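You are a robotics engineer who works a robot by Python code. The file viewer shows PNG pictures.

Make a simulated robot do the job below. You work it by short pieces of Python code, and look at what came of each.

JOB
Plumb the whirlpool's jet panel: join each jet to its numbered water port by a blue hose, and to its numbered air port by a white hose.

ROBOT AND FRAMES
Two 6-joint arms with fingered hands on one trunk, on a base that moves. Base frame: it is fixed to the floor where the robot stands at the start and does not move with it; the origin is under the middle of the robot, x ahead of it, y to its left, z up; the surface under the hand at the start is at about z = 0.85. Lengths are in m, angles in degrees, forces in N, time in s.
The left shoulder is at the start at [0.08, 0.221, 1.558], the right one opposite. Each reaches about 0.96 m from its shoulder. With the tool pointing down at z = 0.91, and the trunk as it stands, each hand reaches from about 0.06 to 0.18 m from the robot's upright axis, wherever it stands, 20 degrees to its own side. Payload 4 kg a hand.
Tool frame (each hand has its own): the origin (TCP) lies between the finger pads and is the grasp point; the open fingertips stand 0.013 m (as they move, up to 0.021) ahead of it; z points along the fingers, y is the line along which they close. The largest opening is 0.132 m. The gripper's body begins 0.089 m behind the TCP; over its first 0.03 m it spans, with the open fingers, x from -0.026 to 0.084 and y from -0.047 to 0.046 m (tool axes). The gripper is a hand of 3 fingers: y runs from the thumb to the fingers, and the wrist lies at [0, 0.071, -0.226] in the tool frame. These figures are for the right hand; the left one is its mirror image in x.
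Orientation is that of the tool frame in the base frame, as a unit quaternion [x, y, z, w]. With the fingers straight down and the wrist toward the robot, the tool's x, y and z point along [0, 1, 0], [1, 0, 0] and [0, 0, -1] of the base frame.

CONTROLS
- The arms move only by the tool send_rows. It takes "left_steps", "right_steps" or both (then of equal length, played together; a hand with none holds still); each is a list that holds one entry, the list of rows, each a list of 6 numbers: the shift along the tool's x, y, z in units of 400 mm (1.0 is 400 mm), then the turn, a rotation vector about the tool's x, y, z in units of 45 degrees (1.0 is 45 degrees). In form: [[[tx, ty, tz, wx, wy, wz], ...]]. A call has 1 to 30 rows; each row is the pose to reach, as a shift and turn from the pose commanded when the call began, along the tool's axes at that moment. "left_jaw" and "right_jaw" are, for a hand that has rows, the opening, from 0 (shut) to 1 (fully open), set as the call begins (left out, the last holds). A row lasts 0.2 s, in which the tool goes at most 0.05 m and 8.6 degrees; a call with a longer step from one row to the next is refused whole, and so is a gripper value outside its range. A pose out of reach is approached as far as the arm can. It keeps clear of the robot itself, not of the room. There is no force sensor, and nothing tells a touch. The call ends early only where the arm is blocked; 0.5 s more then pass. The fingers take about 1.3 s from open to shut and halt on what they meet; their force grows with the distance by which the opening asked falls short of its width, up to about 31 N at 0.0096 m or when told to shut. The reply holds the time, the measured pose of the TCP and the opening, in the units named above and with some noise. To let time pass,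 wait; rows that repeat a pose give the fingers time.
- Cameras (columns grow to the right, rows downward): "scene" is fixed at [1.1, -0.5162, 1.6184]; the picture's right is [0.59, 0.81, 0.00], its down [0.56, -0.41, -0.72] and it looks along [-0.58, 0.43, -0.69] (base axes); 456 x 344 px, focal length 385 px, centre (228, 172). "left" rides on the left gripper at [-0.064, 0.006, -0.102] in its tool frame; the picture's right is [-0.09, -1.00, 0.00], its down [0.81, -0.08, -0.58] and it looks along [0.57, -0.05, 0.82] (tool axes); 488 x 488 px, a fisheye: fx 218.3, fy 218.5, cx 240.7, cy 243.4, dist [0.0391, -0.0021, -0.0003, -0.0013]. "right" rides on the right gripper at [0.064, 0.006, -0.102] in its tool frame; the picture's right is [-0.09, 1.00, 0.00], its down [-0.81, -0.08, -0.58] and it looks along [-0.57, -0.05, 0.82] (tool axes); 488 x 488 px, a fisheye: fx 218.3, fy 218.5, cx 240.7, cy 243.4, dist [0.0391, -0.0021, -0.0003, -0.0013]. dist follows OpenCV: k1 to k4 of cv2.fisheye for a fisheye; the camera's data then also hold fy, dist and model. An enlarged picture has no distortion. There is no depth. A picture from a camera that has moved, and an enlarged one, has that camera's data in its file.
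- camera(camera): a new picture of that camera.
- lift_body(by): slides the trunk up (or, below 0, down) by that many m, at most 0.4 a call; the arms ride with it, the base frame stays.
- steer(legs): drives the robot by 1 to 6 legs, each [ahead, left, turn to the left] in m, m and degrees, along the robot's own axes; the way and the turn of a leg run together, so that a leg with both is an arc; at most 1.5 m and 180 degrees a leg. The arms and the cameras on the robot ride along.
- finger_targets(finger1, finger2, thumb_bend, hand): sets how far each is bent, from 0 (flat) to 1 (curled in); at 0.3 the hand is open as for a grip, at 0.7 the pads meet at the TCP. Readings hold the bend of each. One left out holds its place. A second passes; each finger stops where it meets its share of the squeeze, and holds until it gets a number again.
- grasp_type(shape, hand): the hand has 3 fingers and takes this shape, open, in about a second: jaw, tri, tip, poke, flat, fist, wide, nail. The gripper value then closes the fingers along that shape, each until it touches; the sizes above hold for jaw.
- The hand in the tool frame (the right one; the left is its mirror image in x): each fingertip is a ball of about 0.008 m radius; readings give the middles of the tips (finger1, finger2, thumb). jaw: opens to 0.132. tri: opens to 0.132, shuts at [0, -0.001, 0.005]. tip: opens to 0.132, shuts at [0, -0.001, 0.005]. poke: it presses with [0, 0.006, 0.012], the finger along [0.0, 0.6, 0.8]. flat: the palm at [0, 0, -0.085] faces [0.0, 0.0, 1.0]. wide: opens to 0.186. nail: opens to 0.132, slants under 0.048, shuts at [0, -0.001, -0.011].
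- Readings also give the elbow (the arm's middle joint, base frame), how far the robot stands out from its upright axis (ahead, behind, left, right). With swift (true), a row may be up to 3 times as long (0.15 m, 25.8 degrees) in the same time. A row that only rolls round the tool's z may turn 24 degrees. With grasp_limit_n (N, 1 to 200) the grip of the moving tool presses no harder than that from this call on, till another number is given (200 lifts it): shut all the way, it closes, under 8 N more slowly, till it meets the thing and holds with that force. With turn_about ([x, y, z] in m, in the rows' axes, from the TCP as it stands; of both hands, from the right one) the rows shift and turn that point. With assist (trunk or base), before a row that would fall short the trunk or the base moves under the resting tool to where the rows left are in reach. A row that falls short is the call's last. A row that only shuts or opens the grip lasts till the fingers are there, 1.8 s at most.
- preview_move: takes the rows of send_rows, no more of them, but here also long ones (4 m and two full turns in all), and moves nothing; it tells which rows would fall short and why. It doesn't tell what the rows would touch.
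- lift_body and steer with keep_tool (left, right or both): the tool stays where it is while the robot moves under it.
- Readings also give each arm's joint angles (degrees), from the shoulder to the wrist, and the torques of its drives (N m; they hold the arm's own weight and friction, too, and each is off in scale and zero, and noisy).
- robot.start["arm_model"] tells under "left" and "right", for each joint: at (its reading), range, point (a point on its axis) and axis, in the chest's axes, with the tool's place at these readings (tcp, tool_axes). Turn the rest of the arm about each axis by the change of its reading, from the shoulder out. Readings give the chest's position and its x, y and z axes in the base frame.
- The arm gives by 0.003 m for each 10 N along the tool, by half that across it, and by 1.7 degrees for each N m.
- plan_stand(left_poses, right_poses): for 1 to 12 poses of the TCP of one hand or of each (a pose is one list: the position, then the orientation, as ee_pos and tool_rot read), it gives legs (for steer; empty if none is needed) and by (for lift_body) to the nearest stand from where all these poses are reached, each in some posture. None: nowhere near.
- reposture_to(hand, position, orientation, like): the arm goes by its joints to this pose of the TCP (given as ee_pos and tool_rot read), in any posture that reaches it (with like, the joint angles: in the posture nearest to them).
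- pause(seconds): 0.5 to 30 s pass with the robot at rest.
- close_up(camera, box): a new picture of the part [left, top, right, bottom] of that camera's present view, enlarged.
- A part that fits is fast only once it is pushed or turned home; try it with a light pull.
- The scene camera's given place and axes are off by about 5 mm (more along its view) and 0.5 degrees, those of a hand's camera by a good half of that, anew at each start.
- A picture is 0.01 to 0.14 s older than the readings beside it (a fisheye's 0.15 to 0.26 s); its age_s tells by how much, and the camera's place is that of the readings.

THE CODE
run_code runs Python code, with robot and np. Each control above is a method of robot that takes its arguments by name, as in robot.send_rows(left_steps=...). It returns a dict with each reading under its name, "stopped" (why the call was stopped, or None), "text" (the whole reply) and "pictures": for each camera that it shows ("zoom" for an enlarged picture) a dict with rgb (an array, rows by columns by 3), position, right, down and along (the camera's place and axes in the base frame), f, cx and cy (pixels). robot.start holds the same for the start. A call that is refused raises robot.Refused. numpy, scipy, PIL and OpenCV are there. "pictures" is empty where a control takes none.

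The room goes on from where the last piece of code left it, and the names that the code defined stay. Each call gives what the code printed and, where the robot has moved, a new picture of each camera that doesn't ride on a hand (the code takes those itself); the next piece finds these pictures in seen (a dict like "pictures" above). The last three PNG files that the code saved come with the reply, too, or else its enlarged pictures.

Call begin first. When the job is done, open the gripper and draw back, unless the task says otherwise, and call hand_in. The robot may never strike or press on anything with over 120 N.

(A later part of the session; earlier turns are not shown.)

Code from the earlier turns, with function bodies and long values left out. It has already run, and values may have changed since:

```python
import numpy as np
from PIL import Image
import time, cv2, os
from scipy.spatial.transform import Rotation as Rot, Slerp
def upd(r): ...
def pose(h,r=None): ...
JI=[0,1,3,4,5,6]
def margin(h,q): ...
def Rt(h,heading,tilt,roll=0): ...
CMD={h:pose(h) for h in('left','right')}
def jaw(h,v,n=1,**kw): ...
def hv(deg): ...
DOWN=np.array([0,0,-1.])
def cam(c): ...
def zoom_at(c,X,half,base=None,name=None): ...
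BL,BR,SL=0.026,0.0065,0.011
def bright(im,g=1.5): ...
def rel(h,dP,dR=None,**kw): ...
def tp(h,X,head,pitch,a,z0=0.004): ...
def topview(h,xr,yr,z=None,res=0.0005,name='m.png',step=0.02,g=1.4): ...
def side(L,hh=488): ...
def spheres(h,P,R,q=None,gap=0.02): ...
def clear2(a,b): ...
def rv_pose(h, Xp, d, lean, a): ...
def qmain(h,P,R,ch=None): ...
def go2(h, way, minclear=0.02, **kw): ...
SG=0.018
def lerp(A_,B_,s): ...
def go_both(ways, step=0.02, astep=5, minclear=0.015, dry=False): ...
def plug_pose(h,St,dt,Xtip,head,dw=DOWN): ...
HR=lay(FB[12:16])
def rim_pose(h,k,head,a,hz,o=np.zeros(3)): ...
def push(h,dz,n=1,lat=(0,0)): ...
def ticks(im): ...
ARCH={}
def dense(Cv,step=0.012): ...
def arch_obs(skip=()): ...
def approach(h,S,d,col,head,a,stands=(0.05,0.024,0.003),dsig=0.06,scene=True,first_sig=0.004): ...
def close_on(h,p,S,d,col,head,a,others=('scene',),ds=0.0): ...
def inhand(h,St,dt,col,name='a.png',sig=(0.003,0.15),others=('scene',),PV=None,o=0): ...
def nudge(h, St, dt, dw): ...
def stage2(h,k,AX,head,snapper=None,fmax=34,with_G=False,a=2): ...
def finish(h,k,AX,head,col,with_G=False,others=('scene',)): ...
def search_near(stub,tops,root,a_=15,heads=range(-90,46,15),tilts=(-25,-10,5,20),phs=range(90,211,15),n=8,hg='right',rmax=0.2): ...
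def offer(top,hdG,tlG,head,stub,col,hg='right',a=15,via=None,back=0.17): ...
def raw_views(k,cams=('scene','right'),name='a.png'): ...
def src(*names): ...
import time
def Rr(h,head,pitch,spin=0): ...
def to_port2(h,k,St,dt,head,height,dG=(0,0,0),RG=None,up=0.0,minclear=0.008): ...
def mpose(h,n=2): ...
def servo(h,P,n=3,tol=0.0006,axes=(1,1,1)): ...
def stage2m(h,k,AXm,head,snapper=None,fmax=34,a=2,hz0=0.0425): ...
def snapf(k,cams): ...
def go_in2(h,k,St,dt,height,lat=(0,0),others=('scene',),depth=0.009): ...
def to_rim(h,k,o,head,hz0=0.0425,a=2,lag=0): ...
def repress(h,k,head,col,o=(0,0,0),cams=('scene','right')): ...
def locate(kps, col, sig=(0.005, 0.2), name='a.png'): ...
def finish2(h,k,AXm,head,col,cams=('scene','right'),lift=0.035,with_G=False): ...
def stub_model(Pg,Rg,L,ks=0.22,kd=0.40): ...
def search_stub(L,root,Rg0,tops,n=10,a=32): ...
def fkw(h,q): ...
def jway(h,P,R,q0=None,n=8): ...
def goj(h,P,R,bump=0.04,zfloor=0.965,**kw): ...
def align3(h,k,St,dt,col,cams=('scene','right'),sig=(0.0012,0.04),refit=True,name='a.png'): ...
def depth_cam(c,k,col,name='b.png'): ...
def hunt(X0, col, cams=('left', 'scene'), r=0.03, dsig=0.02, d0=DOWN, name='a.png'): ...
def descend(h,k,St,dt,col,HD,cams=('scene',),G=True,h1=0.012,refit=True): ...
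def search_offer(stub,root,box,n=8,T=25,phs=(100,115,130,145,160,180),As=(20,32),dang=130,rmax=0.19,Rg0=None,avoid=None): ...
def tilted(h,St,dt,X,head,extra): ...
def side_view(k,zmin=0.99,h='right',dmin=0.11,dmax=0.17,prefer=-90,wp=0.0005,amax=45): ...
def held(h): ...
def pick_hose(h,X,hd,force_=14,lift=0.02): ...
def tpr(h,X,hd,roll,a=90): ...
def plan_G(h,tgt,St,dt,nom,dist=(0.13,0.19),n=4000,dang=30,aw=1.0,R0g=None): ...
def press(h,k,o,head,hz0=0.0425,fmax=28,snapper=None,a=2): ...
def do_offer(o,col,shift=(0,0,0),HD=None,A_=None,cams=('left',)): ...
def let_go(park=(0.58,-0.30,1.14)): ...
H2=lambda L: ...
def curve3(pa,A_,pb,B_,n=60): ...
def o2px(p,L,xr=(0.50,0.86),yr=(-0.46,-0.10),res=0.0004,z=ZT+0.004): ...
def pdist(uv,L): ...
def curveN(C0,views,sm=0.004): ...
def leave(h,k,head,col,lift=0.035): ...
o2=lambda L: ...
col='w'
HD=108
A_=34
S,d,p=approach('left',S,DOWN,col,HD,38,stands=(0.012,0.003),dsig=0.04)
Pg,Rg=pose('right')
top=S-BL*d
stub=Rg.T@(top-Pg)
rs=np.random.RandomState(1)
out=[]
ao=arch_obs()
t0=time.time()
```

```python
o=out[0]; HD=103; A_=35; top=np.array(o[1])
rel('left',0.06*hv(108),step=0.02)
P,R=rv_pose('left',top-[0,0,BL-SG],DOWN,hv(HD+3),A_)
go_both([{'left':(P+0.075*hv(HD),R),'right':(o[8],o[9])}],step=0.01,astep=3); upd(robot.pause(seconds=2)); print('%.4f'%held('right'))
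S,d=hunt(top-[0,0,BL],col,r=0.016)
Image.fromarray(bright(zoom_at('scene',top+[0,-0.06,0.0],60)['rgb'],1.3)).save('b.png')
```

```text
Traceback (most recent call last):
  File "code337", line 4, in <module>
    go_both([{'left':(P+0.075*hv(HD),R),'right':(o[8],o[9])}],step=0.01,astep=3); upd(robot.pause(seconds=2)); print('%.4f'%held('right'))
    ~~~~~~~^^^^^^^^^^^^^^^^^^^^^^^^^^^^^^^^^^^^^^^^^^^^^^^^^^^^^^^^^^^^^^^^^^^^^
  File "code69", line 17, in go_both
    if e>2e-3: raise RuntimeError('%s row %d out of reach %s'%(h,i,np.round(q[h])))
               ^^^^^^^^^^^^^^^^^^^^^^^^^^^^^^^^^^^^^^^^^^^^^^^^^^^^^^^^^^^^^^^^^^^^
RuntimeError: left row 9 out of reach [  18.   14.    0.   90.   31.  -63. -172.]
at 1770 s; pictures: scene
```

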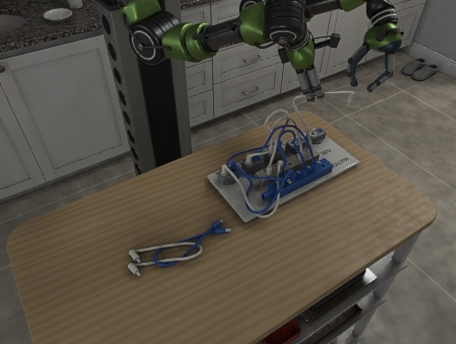

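```python
P,R=rv_pose('left',top-[0,0,BL-SG],DOWN,hv(112),A_)
go_both([{'left':(P+0.07*hv(108),R),'right':(o[8],o[9])}],step=0.01,astep=3); upd(robot.pause(seconds=2)); print('%.4f'%held('right'))
S,d=hunt(top-[0,0,BL],col,r=0.016)
Image.fromarray(bright(zoom_at('scene',top+[0,-0.06,0.0],60)['rgb'],1.3)).save('b.png')
```

```text
both: rows 10 clear 0.122 margin 0 {'left': [16.0, 11.0, 94.0, 25.0, -60.0, -165.0], 'right': [-22.0, 62.0, 23.0, 33.0, -110.0, 45.0]}
0.0178
S [0.646  0.1867 1.0049] d [-0.0123  0.0045 -0.9999] [0.58 0.31] from G [-0.0129  0.1008 -0.0692]
at 1775 s; pictures: scene, a.png, b.png
```

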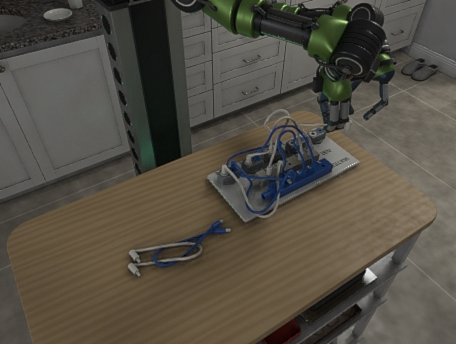

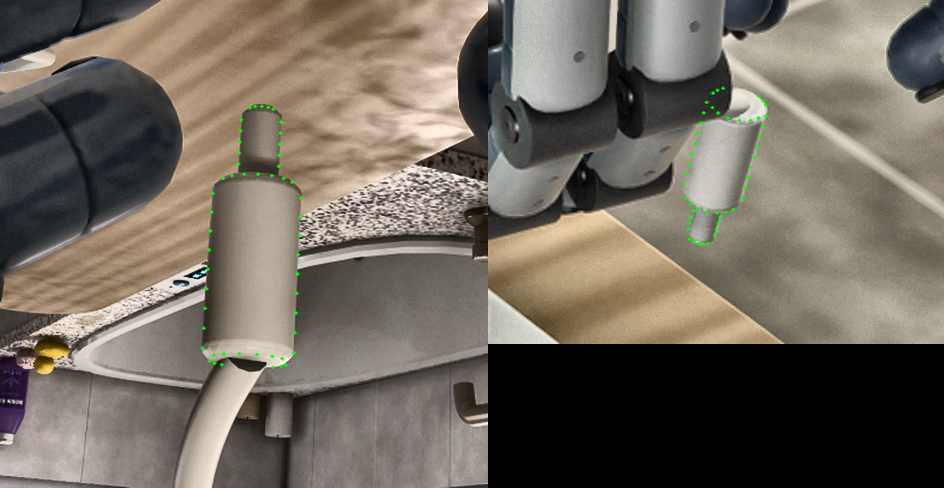

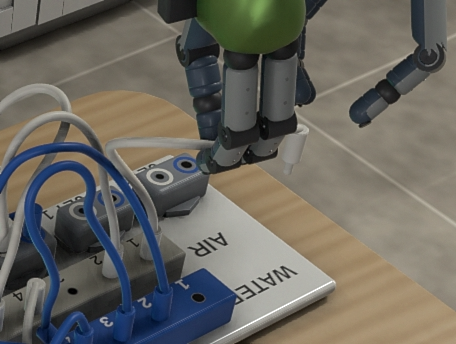

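```python
HD=105
S,d,p=approach('left',S,d,col,HD,A_,stands=(0.03,0.014,0.003),dsig=0.02)
St,dt,PV=close_on('left',p,S,d,col,HD,A_,ds=0.0005)
```

```text
0.03 [0.6454 0.1867 1.0044] [-0.  0. -1.] moved [-0.6 -0.  -0.4] [0.69 0.35]
0.014 [0.6464 0.1868 1.0044] [-0.    0.01 -1.  ] moved [ 1.   0.1 -0. ] [0.7  0.36 0.69]
0.003 [0.6452 0.1863 1.0045] [-0.    0.02 -1.  ] moved [-1.2 -0.5  0.1] [0.69 0.38 0.7 ]
in tool (array([0.0028, 0.003 , 0.0058]), array([-0.578 , -0.0072,  0.816 ]))
[[-0.0112, 0.01, 0.0048], [0.012, 0.0037, 0.0052], [0.0001, -0.0143, 0.0041]] 0.0046
in hand: shoulder [-6.5  1.2 18.1] dir [-0.384  0.079  0.92 ] tip [-11.1   2.2  29.2] a 23 s 14.6 q [0.61 0.36] sh [array([-0.5, -1.4, -0.4])]
at 1784 s; pictures: scene, a.png
```

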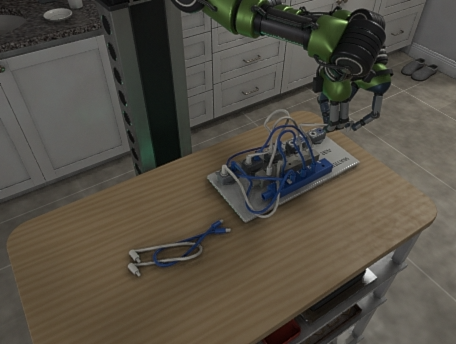

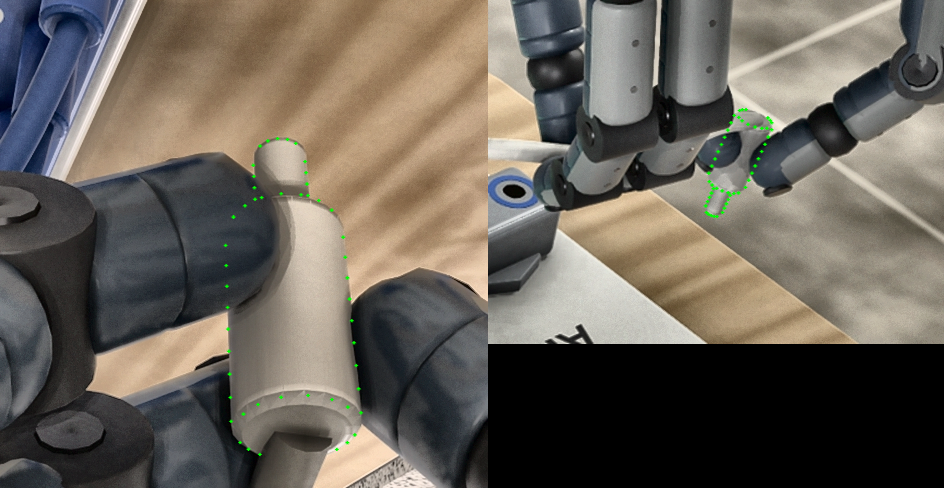

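```python
jaw('right',0.2,n=4); P,R=CMD['right']
go2('right',[(P-0.03*R[:,2],R),(P-0.06*R[:,2]+[0.0,-0.02,0],Rt('right',40,25))],step=0.012,astep=4,minclear=0.0)
goj('right',np.array([0.62,-0.22,1.16]),Rt('right',-30,10),bump=0.02)
upd(robot.pause(seconds=0.5)); St,dt,PV=inhand('left',St,dt,col)
Image.fromarray(side([bright(cam('left')['rgb'],1.3),bright(zoom_at('scene',np.array([0.59,0.11,0.99]),55)['rgb'],1.3)])).save('b.png')
```

```text
check right rows 12 bad 2 margin 0 maxstep 8 q [ -17.   35.   80.   48. -105.   75.]
Traceback (most recent call last):
  File "code340", line 2, in <module>
    go2('right',[(P-0.03*R[:,2],R),(P-0.06*R[:,2]+[0.0,-0.02,0],Rt('right',40,25))],step=0.012,astep=4,minclear=0.0)
    ~~~^^^^^^^^^^^^^^^^^^^^^^^^^^^^^^^^^^^^^^^^^^^^^^^^^^^^^^^^^^^^^^^^^^^^^^^^^^^^^^^^^^^^^^^^^^^^^^^^^^^^^^^^^^^^^
  File "code59", line 9, in go2
    return go(h,way,**kw)
  File "code15", line 8, in go
    check(h,rows); raise RuntimeError('path not feasible')
                   ^^^^^^^^^^^^^^^^^^^^^^^^^^^^^^^^^^^^^^^
RuntimeError: path not feasible
at 1786 s; pictures: scene
```

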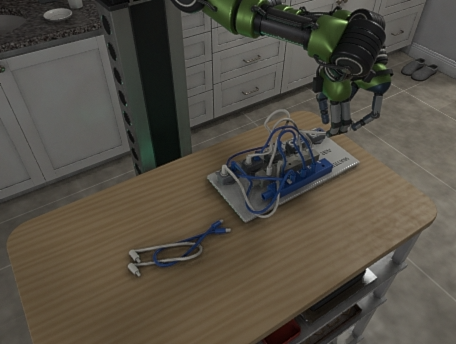

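```python
P,R=CMD['right']; W=[(P+[0.002,-0.003,0.025],lerp((P,R),(P,Rt('right',45,25)),0.35)[1]),(P+[0,-0.02,0.065],Rt('right',42,28))]
go2('right',W,step=0.012,astep=4,minclear=0.0)
goj('right',np.array([0.62,-0.22,1.16]),Rt('right',-30,10),bump=0.02)
upd(robot.pause(seconds=0.5)); St,dt,PV=inhand('left',St,dt,col)
Image.fromarray(side([bright(cam('left')['rgb'],1.3),bright(zoom_at('scene',np.array([0.59,0.11,0.99]),55)['rgb'],1.3)])).save('b.png')
```

```text
right at [0.6612 0.065  1.1381] err mm [ 2.  -0.2 -1.4] ang 0.4 gap 0.0283 q [ -17.   35.   81.   49. -105.   72.]
right at [ 0.6235 -0.2195  1.1593] err mm [ 3.5  0.5 -0.7] ang 0.3 gap 0.0283 q [   5.   24.  107.   32. -102.  127.]
in hand: shoulder [-6.7  1.3 17.6] dir [-0.375  0.062  0.925] tip [-11.2   2.   28.7] a 22 s 13.9 q [0.61 0.38] sh [array([-1.3,  0.1,  1.2])]
at 1794 s; pictures: scene, a.png, b.png
```

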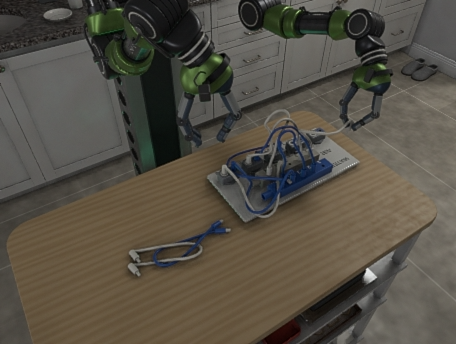

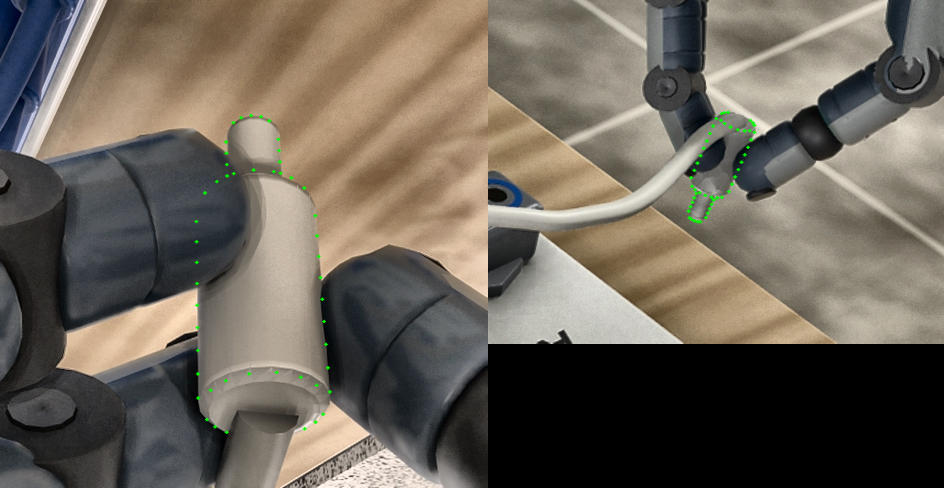

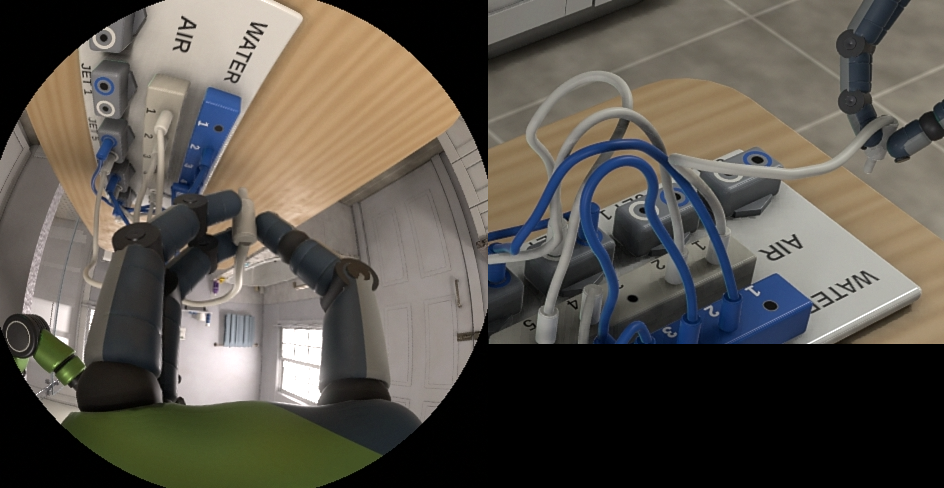

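```python
k='J1a'; HD=150
W=[plug_pose('left',St,dt,X,h) for X,h in (([0.60,0.23,1.06],115),([0.53,0.215,1.08],135),([0.50,0.165,1.04],150))]
for w in W+[plug_pose('left',St,dt,HR[k],HD),rim_pose('left',k,HD,2,0.03),rim_pose('left',k,HD,2,0.09)]: q=qmain('left',*w); print(np.round(q[JI]),round(margin('left',q)))
L=[]
for w in W:
    go2('left',w,step=0.012,astep=4,quiet=True); L.append(bright(zoom_at('scene',np.array([0.56,0.13,1.01]),55)['rgb'],1.3))
Image.fromarray(side(L,344)).save('b.png')
St,dt,PV=inhand('left',St,dt,col)
```

```text
[   7.   10.  112.    2.  -74. -152.] 20
[  -1.    0.  128.  -18.  -83. -130.] 19
[ -16.   -5.  126.  -37.  -88. -105.] 21
[-20.  -7. 102. -42. -71. -86.] 44
[ -19.    5.   93.  -39.  -88. -102.] 27
[ -19.    6.  102.  -39.  -96. -108.] 19
in hand: shoulder [-6.3  1.1 17.5] dir [-0.371  0.025  0.928] tip [-10.7   1.4  28.7] a 22 s 13.8 q [0.58 0.35] sh [array([-2.1, -2.3,  0.4])]
at 1801 s; pictures: scene, b.png, a.png
```

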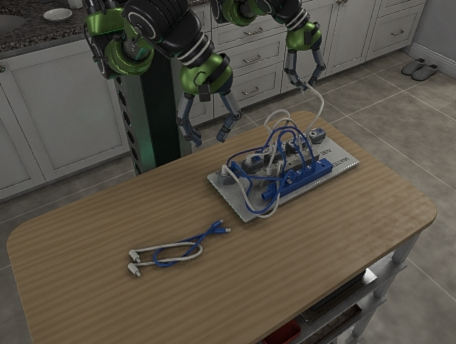

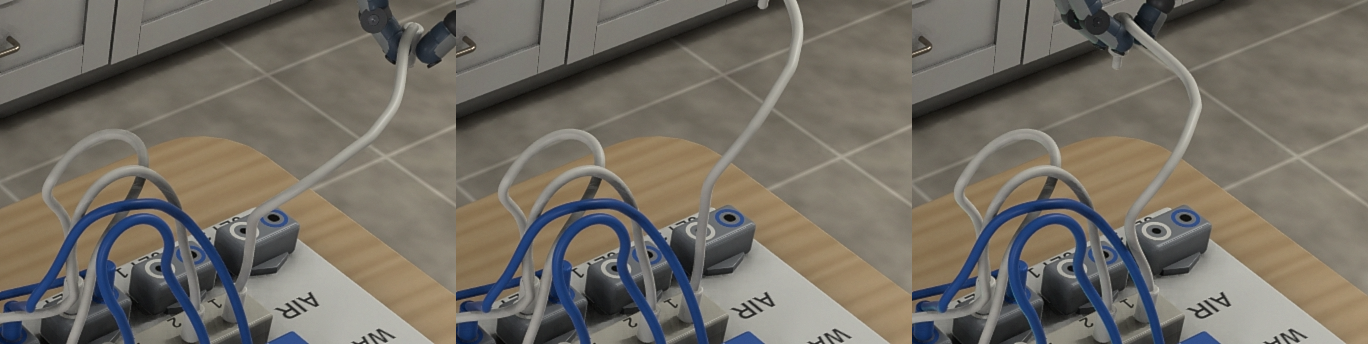

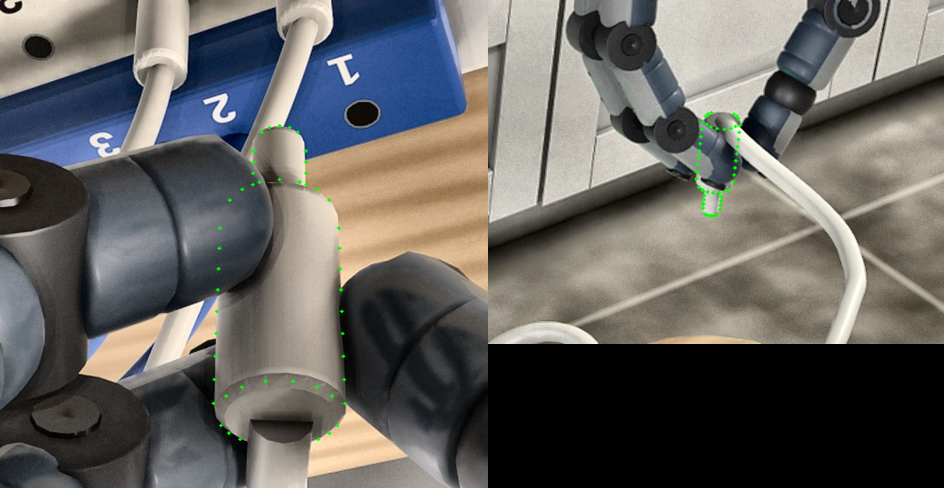

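```python
W=[plug_pose('left',St,dt,X,h) for X,h in (([0.495,0.15,0.98],148),(HR[k]+[-0.003,0.002,0.035],145))]; HD=145
L=[]
for w in W:
    go2('left',w,step=0.01,astep=4,quiet=True); L.append(bright(zoom_at('scene',np.array([0.56,0.13,0.99]),50)['rgb'],1.3))
Image.fromarray(side(L+[bright(cam('left')['rgb'],1.3)])).save('b.png')
St,dt,PV=inhand('left',St,dt,col)
```

```text
in hand: shoulder [-5.7  1.2 18.2] dir [-0.307  0.019  0.951] tip [-9.4  1.5 29.6] a 18 s 14.2 q [0.58 0.22] sh [array([-1.3, -1.6,  0.1])]
at 1805 s; pictures: scene, b.png, a.png
```

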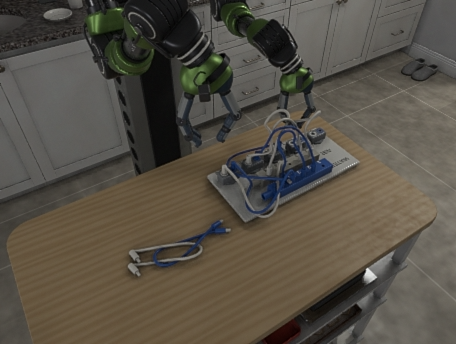

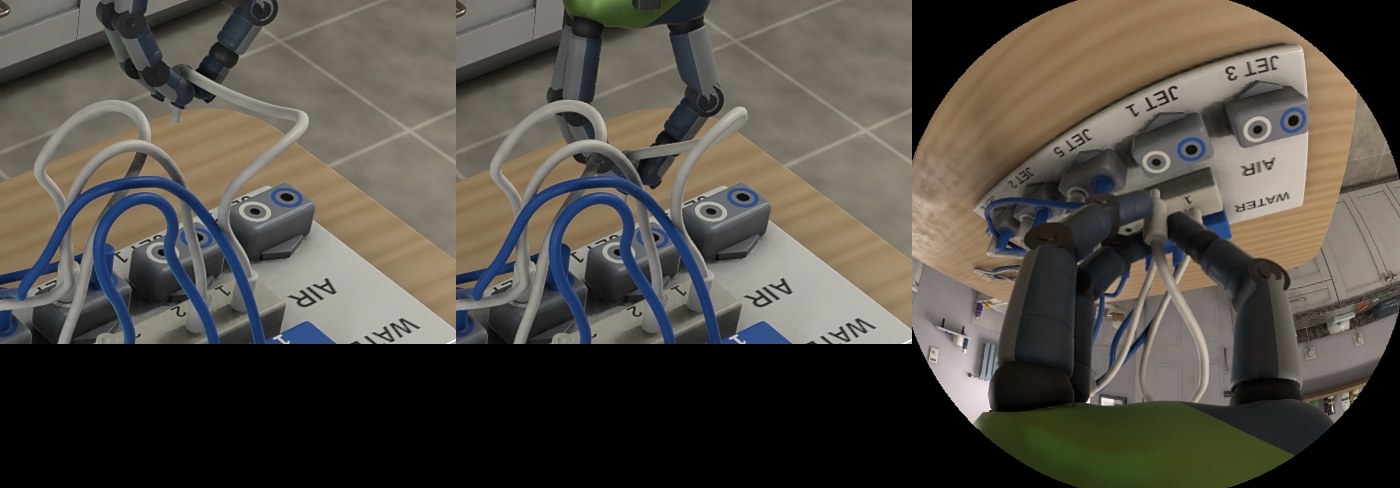

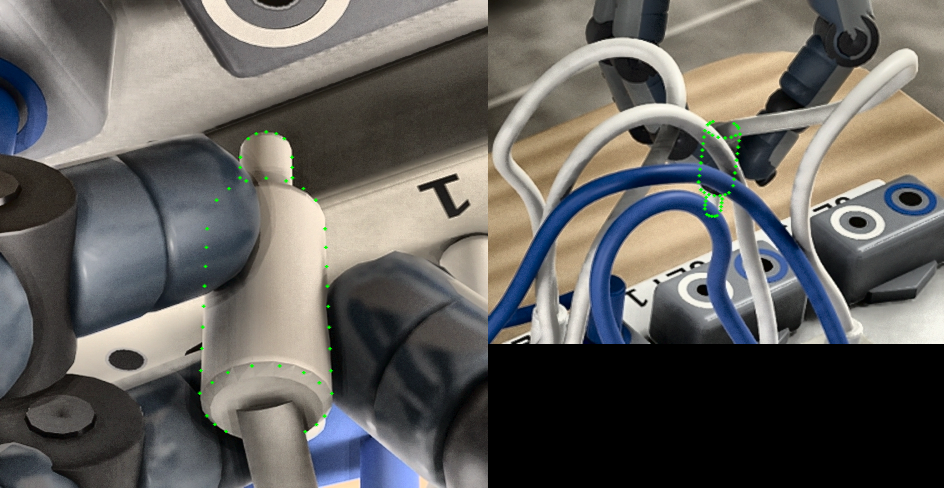

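```python
VP=side_view(k,zmin=0.99,prefer=-125,dmin=0.14,dmax=0.23)
print(np.round(VP[0],3)); W=jway('right',*VP); print(len(W)); ao=arch_obs()
print([round(clear2(spheres('right',*w,qmain('right',*w),0.13),ao),3) for w in W]); print([np.round(w[0],2).tolist() for w in W])
```

```text
(np.float64(0.36899007194515193), array([ 0.412 , -0.0366,  0.99  ]), -50, -50, -96, 21, 45)
[ 0.412 -0.037  0.99 ]
8
[np.float64(0.144), np.float64(0.106), np.float64(0.073), np.float64(0.041), np.float64(0.023), np.float64(0.028), np.float64(0.021), np.float64(0.032)]
[[0.6, -0.19, 1.13], [0.58, -0.17, 1.1], [0.55, -0.14, 1.07], [0.53, -0.12, 1.05], [0.5, -0.1, 1.03], [0.47, -0.08, 1.01], [0.44, -0.05, 1.0], [0.41, -0.04, 0.99]]
at 1805 s; pictures: none, as the robot has not moved
```

```python
err,d=descend('left',k,St,dt,col,HD,cams=('scene',),G=False,h1=0.011)
```

```text
[('left', [1.5, 1.5, 1.4], 2, True), ('scene', [-0.4, 0.1, -0.1], 4, False)]
tip-hole: kinematic [ 2.2  0.6 10.7] fitted [ 2.8  0.5 10.2] tilt [-0.   0.6] [0.55 0.23]
[('left', [1.8, 0.3, 1.1], 1, False), ('scene', [-0.4, 0.1, -0.1], 4, False)]
tip-hole: kinematic [-0.6 -0.2  3.3] fitted [-1.2 -0.3  3.4] tilt [ 0.2 -1.1] [0.51 0.29]
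at 1808 s; pictures: scene, c.png, a.png, b.png
```

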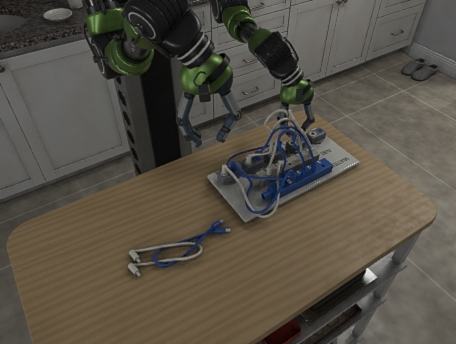

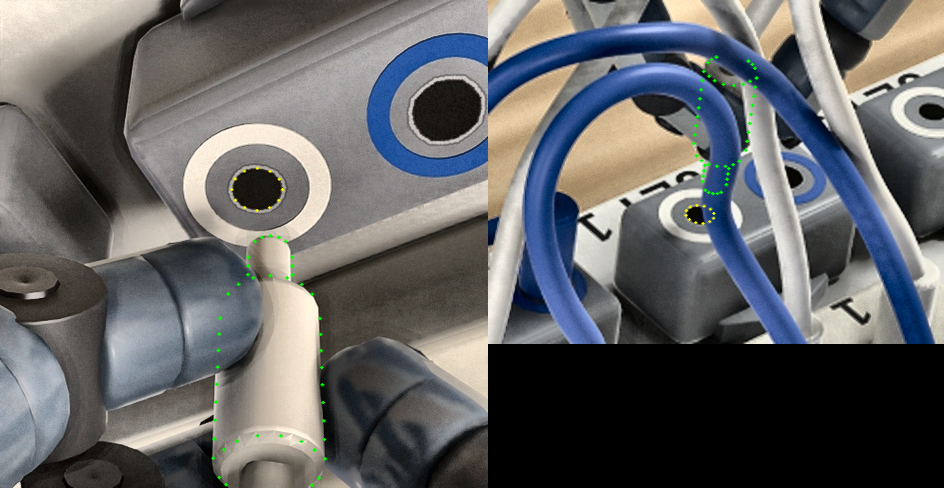

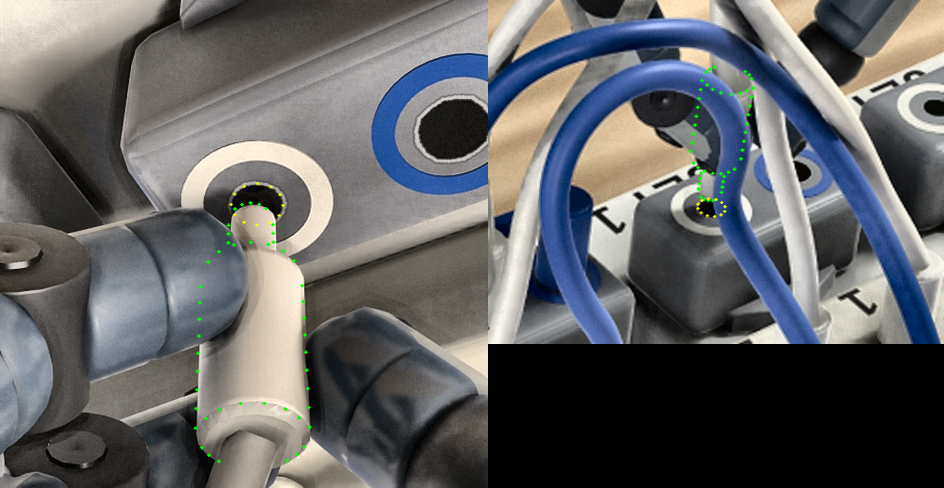

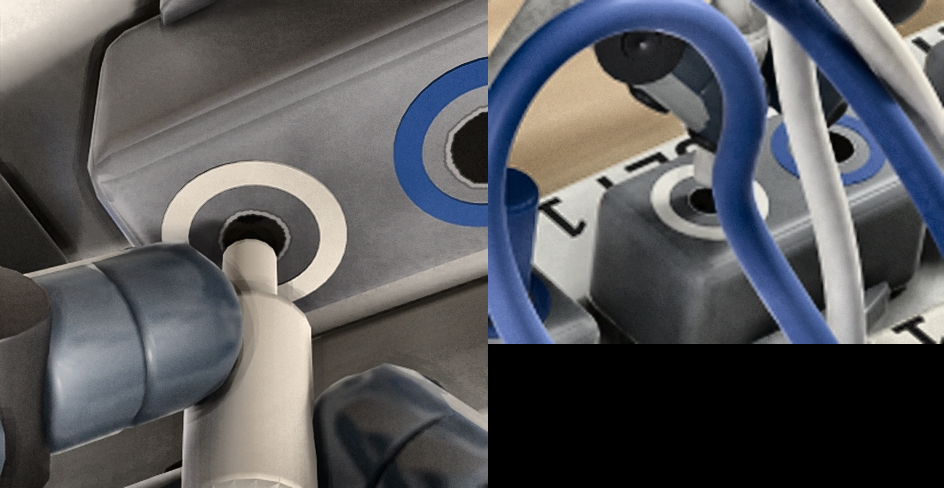

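```python
AXm=go_in2('left',k,St,dt,0.0034,lat=(0.0008,0.0004))
```

```text
stage1 (cmd, meas, F) [(1.5, 1.7, -0.1), (4.0, 4.9, 1.1), (6.5, 5.2, 3.0), (9.0, 7.9, 4.8)]
axis (measured) [0.9 0.3 1.5]
at 1813 s; pictures: scene, b.png
```

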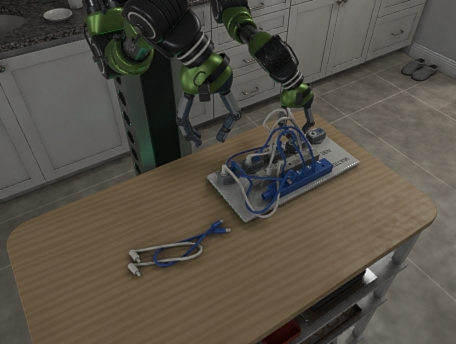

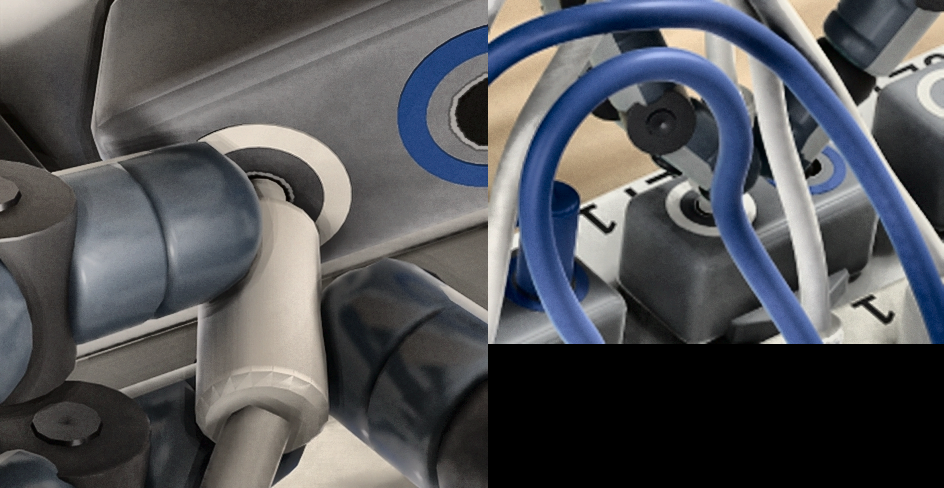

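```python
push('left',0.0012)
r=finish2('left',k,HR[k]+[0.0022,0.001,0],HD,'w',cams=('scene',))
```

```text
servo [-0.6 -0.   0.5]
press (tips above face, F, x, y) [(38.6, 9.0, -0.4, -0.0), (35.4, 11.0, 2.4, 0.7), (36.3, 12.0, -0.7, 0.5), (34.1, 16.0, -0.8, -1.0), (32.4, 20.0, 0.7, 0.6), (28.5, 12.0, -0.9, 0.8), (28.2, 18.0, -0.8, 0.6), (28.3, 23.0, 0.9, -1.4)]
J1a shoulder above face 0.6 mm tilt [ 1.1 -1.6] [0.57 0.41] ['J3a', 'J1w']
at 1832 s; pictures: scene, b.png, a.png
```

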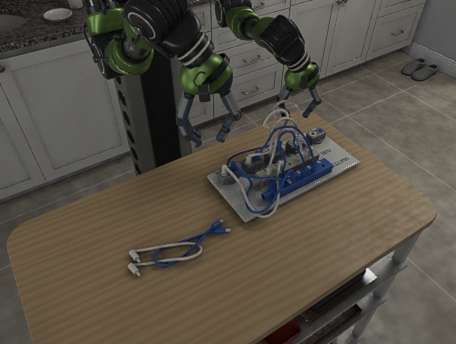

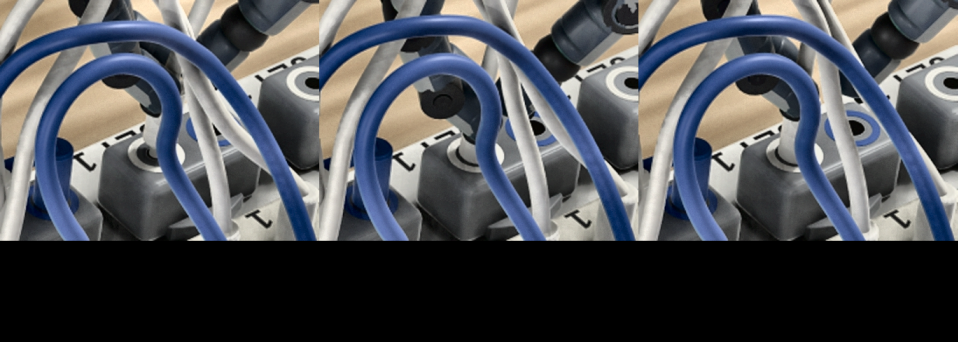

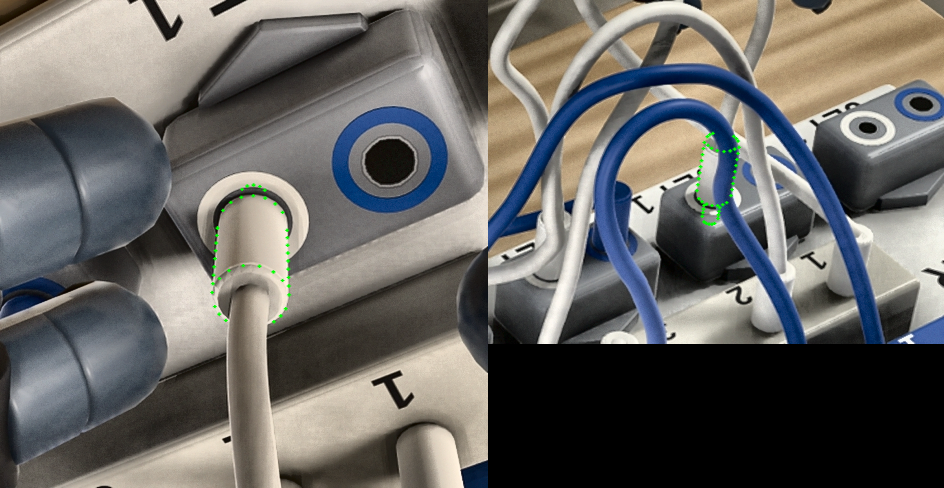

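```python
P,R=CMD['left']
go2('left',[(P+0.04*hv(HD)+[0,0,0.015],R),tp('left',[0.50,0.25,1.05],128,90,35)],step=0.015,jaw=1.0); upd(robot.pause(seconds=0.8))
pl=zoom_at('left',np.array([0.55,0.08,0.97]),105); ps=zoom_at('scene',np.array([0.55,0.07,0.985]),55)
Image.fromarray(ticks(cv2.resize(bright(pl['rgb'],1.3),None,fx=2,fy=2,interpolation=cv2.INTER_CUBIC))).save('a.png')
Image.fromarray(ticks(cv2.resize(bright(ps['rgb'],1.3),None,fx=2,fy=2,interpolation=cv2.INTER_CUBIC))).save('b.png')
```

```text
left at [0.4976 0.2522 1.0532] err mm [-1.   0.4 -0.1] ang 0.1 gap 0.1315 q [  18.  -11.  125.   12.  -64. -147.]
at 1835 s; pictures: scene, a.png, b.png
```

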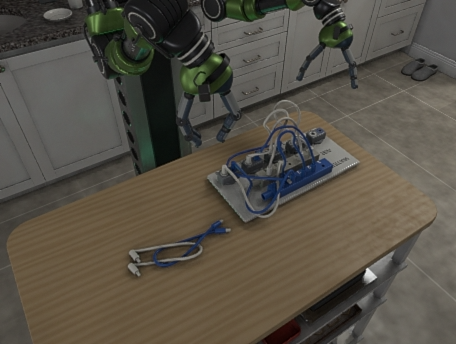

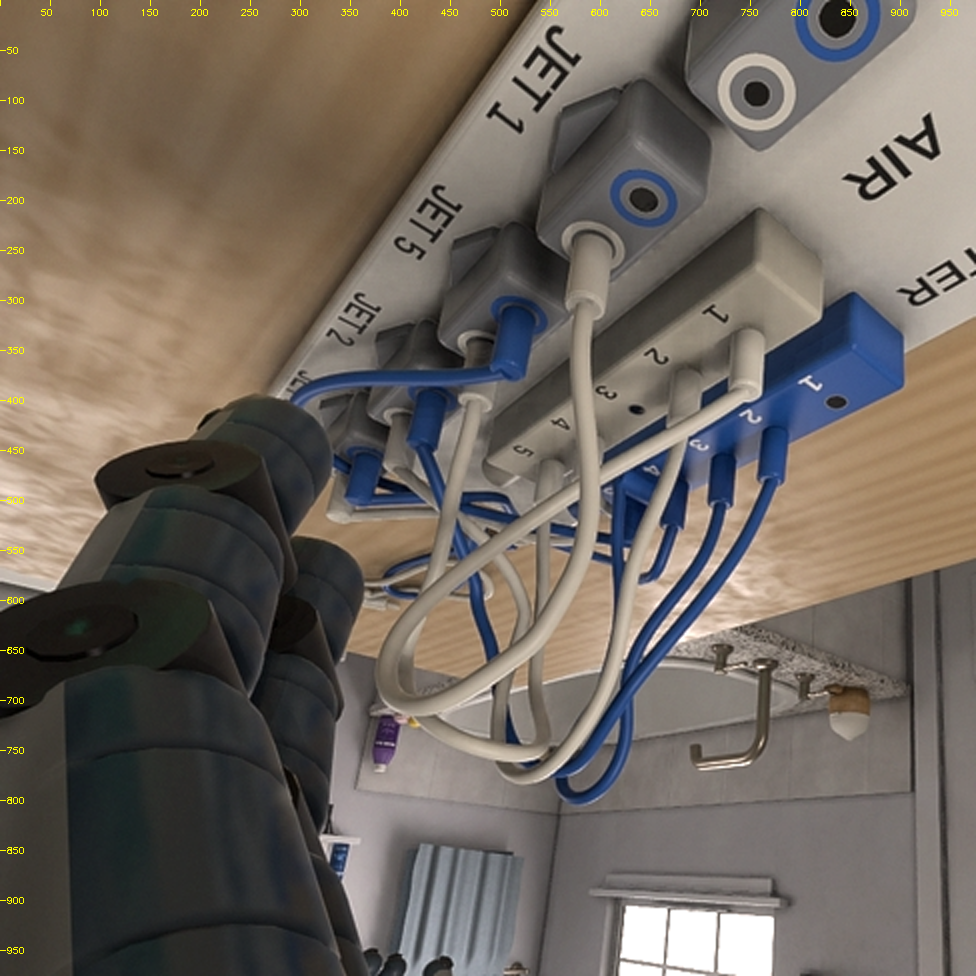

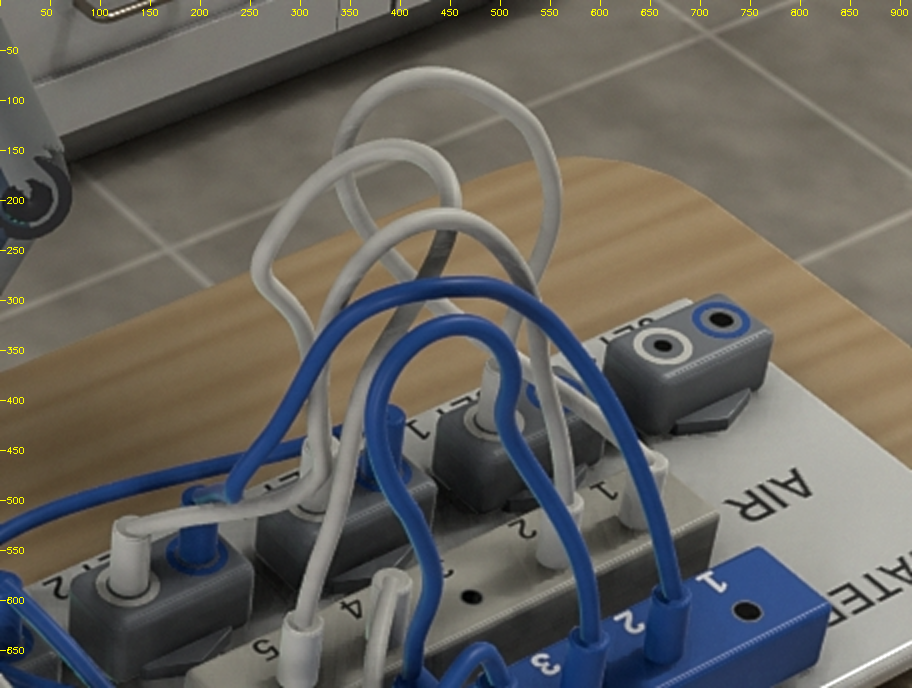

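```python
def both2(La,Lb,n=26):
    C=curve3(ps,H2(La),pl,H2(Lb)); C=dense(C); C=C[np.linspace(0,len(C)-1,n).astype(int)]
    C=curveN(C,[(ps,H2(La)),(pl,H2(Lb))],sm=0.006); print('len %.3f'%np.linalg.norm(np.diff(C,axis=0),axis=1).sum(),np.round(C[::2],3).tolist()); return C
w1=both2([(503,365),(520,310),(545,255),(554,195),(540,135),(500,100),(440,75),(385,83),(350,120),(343,175),(365,225),(410,278),(480,335),(560,385),(610,430),(645,465)],
         [(586,310),(582,380),(591,470),(583,560),(555,625),(490,675),(425,708),(392,695),(387,660),(410,615),(480,555),(560,500),(660,445),(745,395)])
w2=both2([(563,500),(548,400),(538,310),(505,245),(450,215),(390,232),(345,285),(320,340),(315,420),(318,470),(280,502),(200,515),(135,528)],
         [(682,425),(660,500),(632,570),(615,660),(590,720),(555,762),(525,777),(500,760),(500,700),(520,650),(522,600),(490,545),(440,500),(403,472)])
b2=both2([(672,598),(660,520),(635,440),(595,365),(545,310),(480,287),(410,290),(350,315),(305,370),(270,440),(235,490),(205,497)],
         [(772,482),(735,545),(690,605),(635,680),(600,735),(565,765),(530,763),(505,720),(488,650),(470,560),(445,500),(422,447)])
b3=both2([(590,640),(585,570),(555,500),(520,440),(507,400),(505,355),(465,323),(415,335),(382,385),(382,440),(410,510),(431,570),(415,670)],
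         [(720,503),(700,560),(660,615),(630,670),(623,740),(605,785),(578,797),(560,780),(580,745),(615,690),(620,620),(620,550),(622,490)])
w5=both2([(318,450),(310,360),(290,310),(262,270),(280,220),(330,170),(390,148),(435,162),(452,200),(435,260),(390,335),(355,410),(335,510),(303,620)],
         [(473,400),(455,480),(435,570),(410,640),(403,700),(440,730),(500,752),(540,748),(538,700),(540,630),(543,560),(548,505)])
```

```text
len 0.297 [[0.519, 0.129, 0.926], [0.523, 0.129, 0.95], [0.527, 0.13, 0.973], [0.529, 0.13, 0.996], [0.527, 0.125, 1.019], [0.516, 0.115, 1.037], [0.504, 0.097, 1.048], [0.497, 0.075, 1.044], [0.499, 0.065, 1.023], [0.508, 0.07, 1.002], [0.52, 0.081, 0.984], [0.533, 0.094, 0.969], [0.546, 0.109, 0.955]]
len 0.311 [[0.579, 0.101, 0.923], [0.578, 0.094, 0.947], [0.573, 0.09, 0.971], [0.573, 0.084, 0.995], [0.576, 0.073, 1.017], [0.575, 0.061, 1.039], [0.568, 0.043, 1.055], [0.563, 0.02, 1.051], [0.566, 0.0, 1.037], [0.568, -0.005, 1.013], [0.571, -0.004, 0.989], [0.56, 0.004, 0.968], [0.545, 0.001, 0.948]]
len 0.308 [[0.633, 0.097, 0.922], [0.621, 0.098, 0.944], [0.61, 0.096, 0.966], [0.6, 0.089, 0.987], [0.593, 0.078, 1.008], [0.589, 0.062, 1.026], [0.589, 0.042, 1.041], [0.583, 0.02, 1.048], [0.569, 0.009, 1.036], [0.559, 0.003, 1.014], [0.552, -0.002, 0.991], [0.543, -0.001, 0.968], [0.531, 0.001, 0.947]]
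len 0.320 [[0.631, 0.064, 0.921], [0.625, 0.062, 0.945], [0.615, 0.056, 0.968], [0.608, 0.047, 0.99], [0.609, 0.035, 1.013], [0.614, 0.025, 1.035], [0.61, 0.011, 1.056], [0.606, -0.012, 1.051], [0.618, -0.023, 1.033], [0.628, -0.018, 1.009], [0.629, -0.011, 0.985], [0.623, -0.005, 0.961], [0.615, 0.003, 0.938]]
len 0.323 [[0.51, 0.054, 0.922], [0.511, 0.049, 0.948], [0.513, 0.041, 0.972], [0.515, 0.03, 0.996], [0.516, 0.019, 1.019], [0.516, 0.034, 1.037], [0.525, 0.055, 1.049], [0.549, 0.057, 1.051], [0.567, 0.04, 1.045], [0.577, 0.017, 1.035], [0.582, 0.001, 1.016], [0.58, -0.002, 0.991], [0.577, -0.002, 0.965]]
at 1835 s; pictures: none, as the robot has not moved
```

```python
top_=lambda k_:HR[k_]+[0,0,0.026]
ARCH['A1']=np.vstack([HR['J1a'],top_('J1a'),w1,top_('A1'),HR['A1']]); ARCH['A2']=np.vstack([HR['A2'],w2,top_('J2a'),HR['J2a']]); ARCH['W2']=np.vstack([HR['W2'],b2,top_('J2w'),HR['J2w']])
ARCH['W3']=np.vstack([HR['W3'],b3,[0.61,0.012,0.915]]); ARCH['A5']=np.vstack([HR['J5a'],w5,top_('A5'),HR['A5']])
go2('left',tp('left',[0.63,0.30,1.08],116,90,35),step=0.025,jaw=0.25)
goj('right',np.array([0.60,-0.29,1.03]),Rt('right',-5,25),jaw=1.0)
upd(robot.pause(seconds=0.8))
pA=topview('right',(0.48,0.80),(-0.48,-0.14),res=0.0004)
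ps2=zoom_at('scene',np.array([0.63,-0.31,0.86]),65)
Image.fromarray(ticks(cv2.resize(bright(ps2['rgb'],1.3),None,fx=2,fy=2,interpolation=cv2.INTER_CUBIC))).save('b.png')
```

```text
left at [0.6297 0.3015 1.0834] err mm [ 0.7 -0.6  0.1] ang 0.4 gap 0.0331 q [  21.   15.  101.   24.  -70. -161.]
right at [ 0.5999 -0.2898  1.0307] err mm [-0.1  0.2  0.7] ang 0.3 gap 0.1315 q [ 17.  10. 101.  44. -95.  79.]
at 1840 s; pictures: scene, m.png, b.png
```

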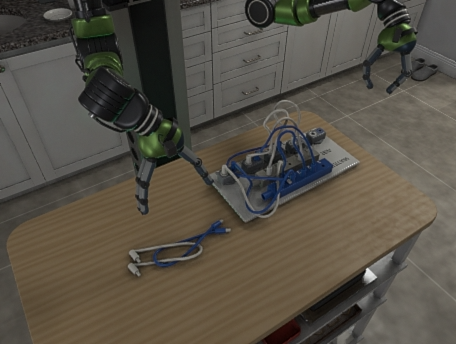

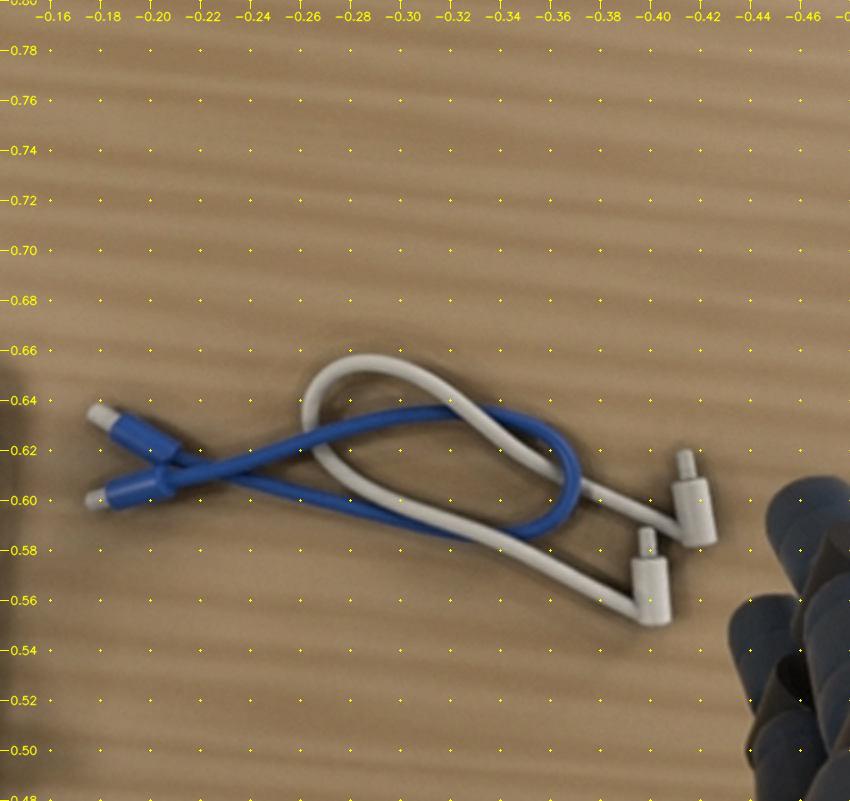

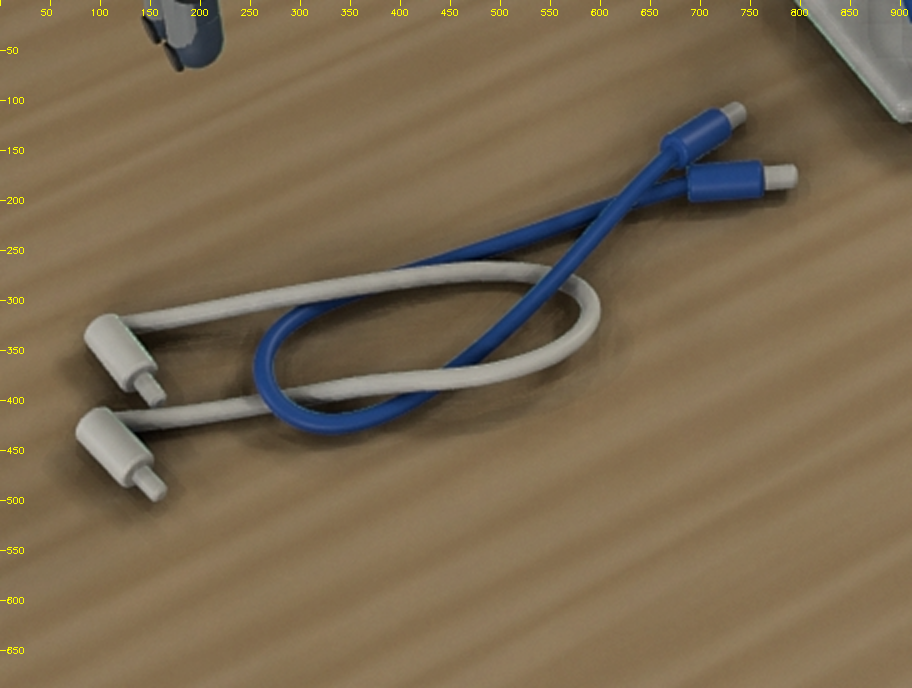

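```python
X=np.array([0.622,-0.262,0.865]); P,R=tp('right',X+[0,0,0.055],-72,0,90)
goj('right',P,R,jaw=0.35,zfloor=0.89,bump=0.01); upd(robot.pause(seconds=0.6))
pB=zoom_at('right',X+[0,-0.02,0],100)
Image.fromarray(ticks(cv2.resize(bright(pB['rgb'],1.3),None,fx=2,fy=2,interpolation=cv2.INTER_CUBIC))).save('a.png')
```

```text
right at [ 0.6229 -0.2624  0.9238] err mm [ 0.9 -0.4 -0.2] ang 0.2 gap 0.0457 q [  8.  15.  80.  19. -59. 150.]
at 1844 s; pictures: scene, a.png
```

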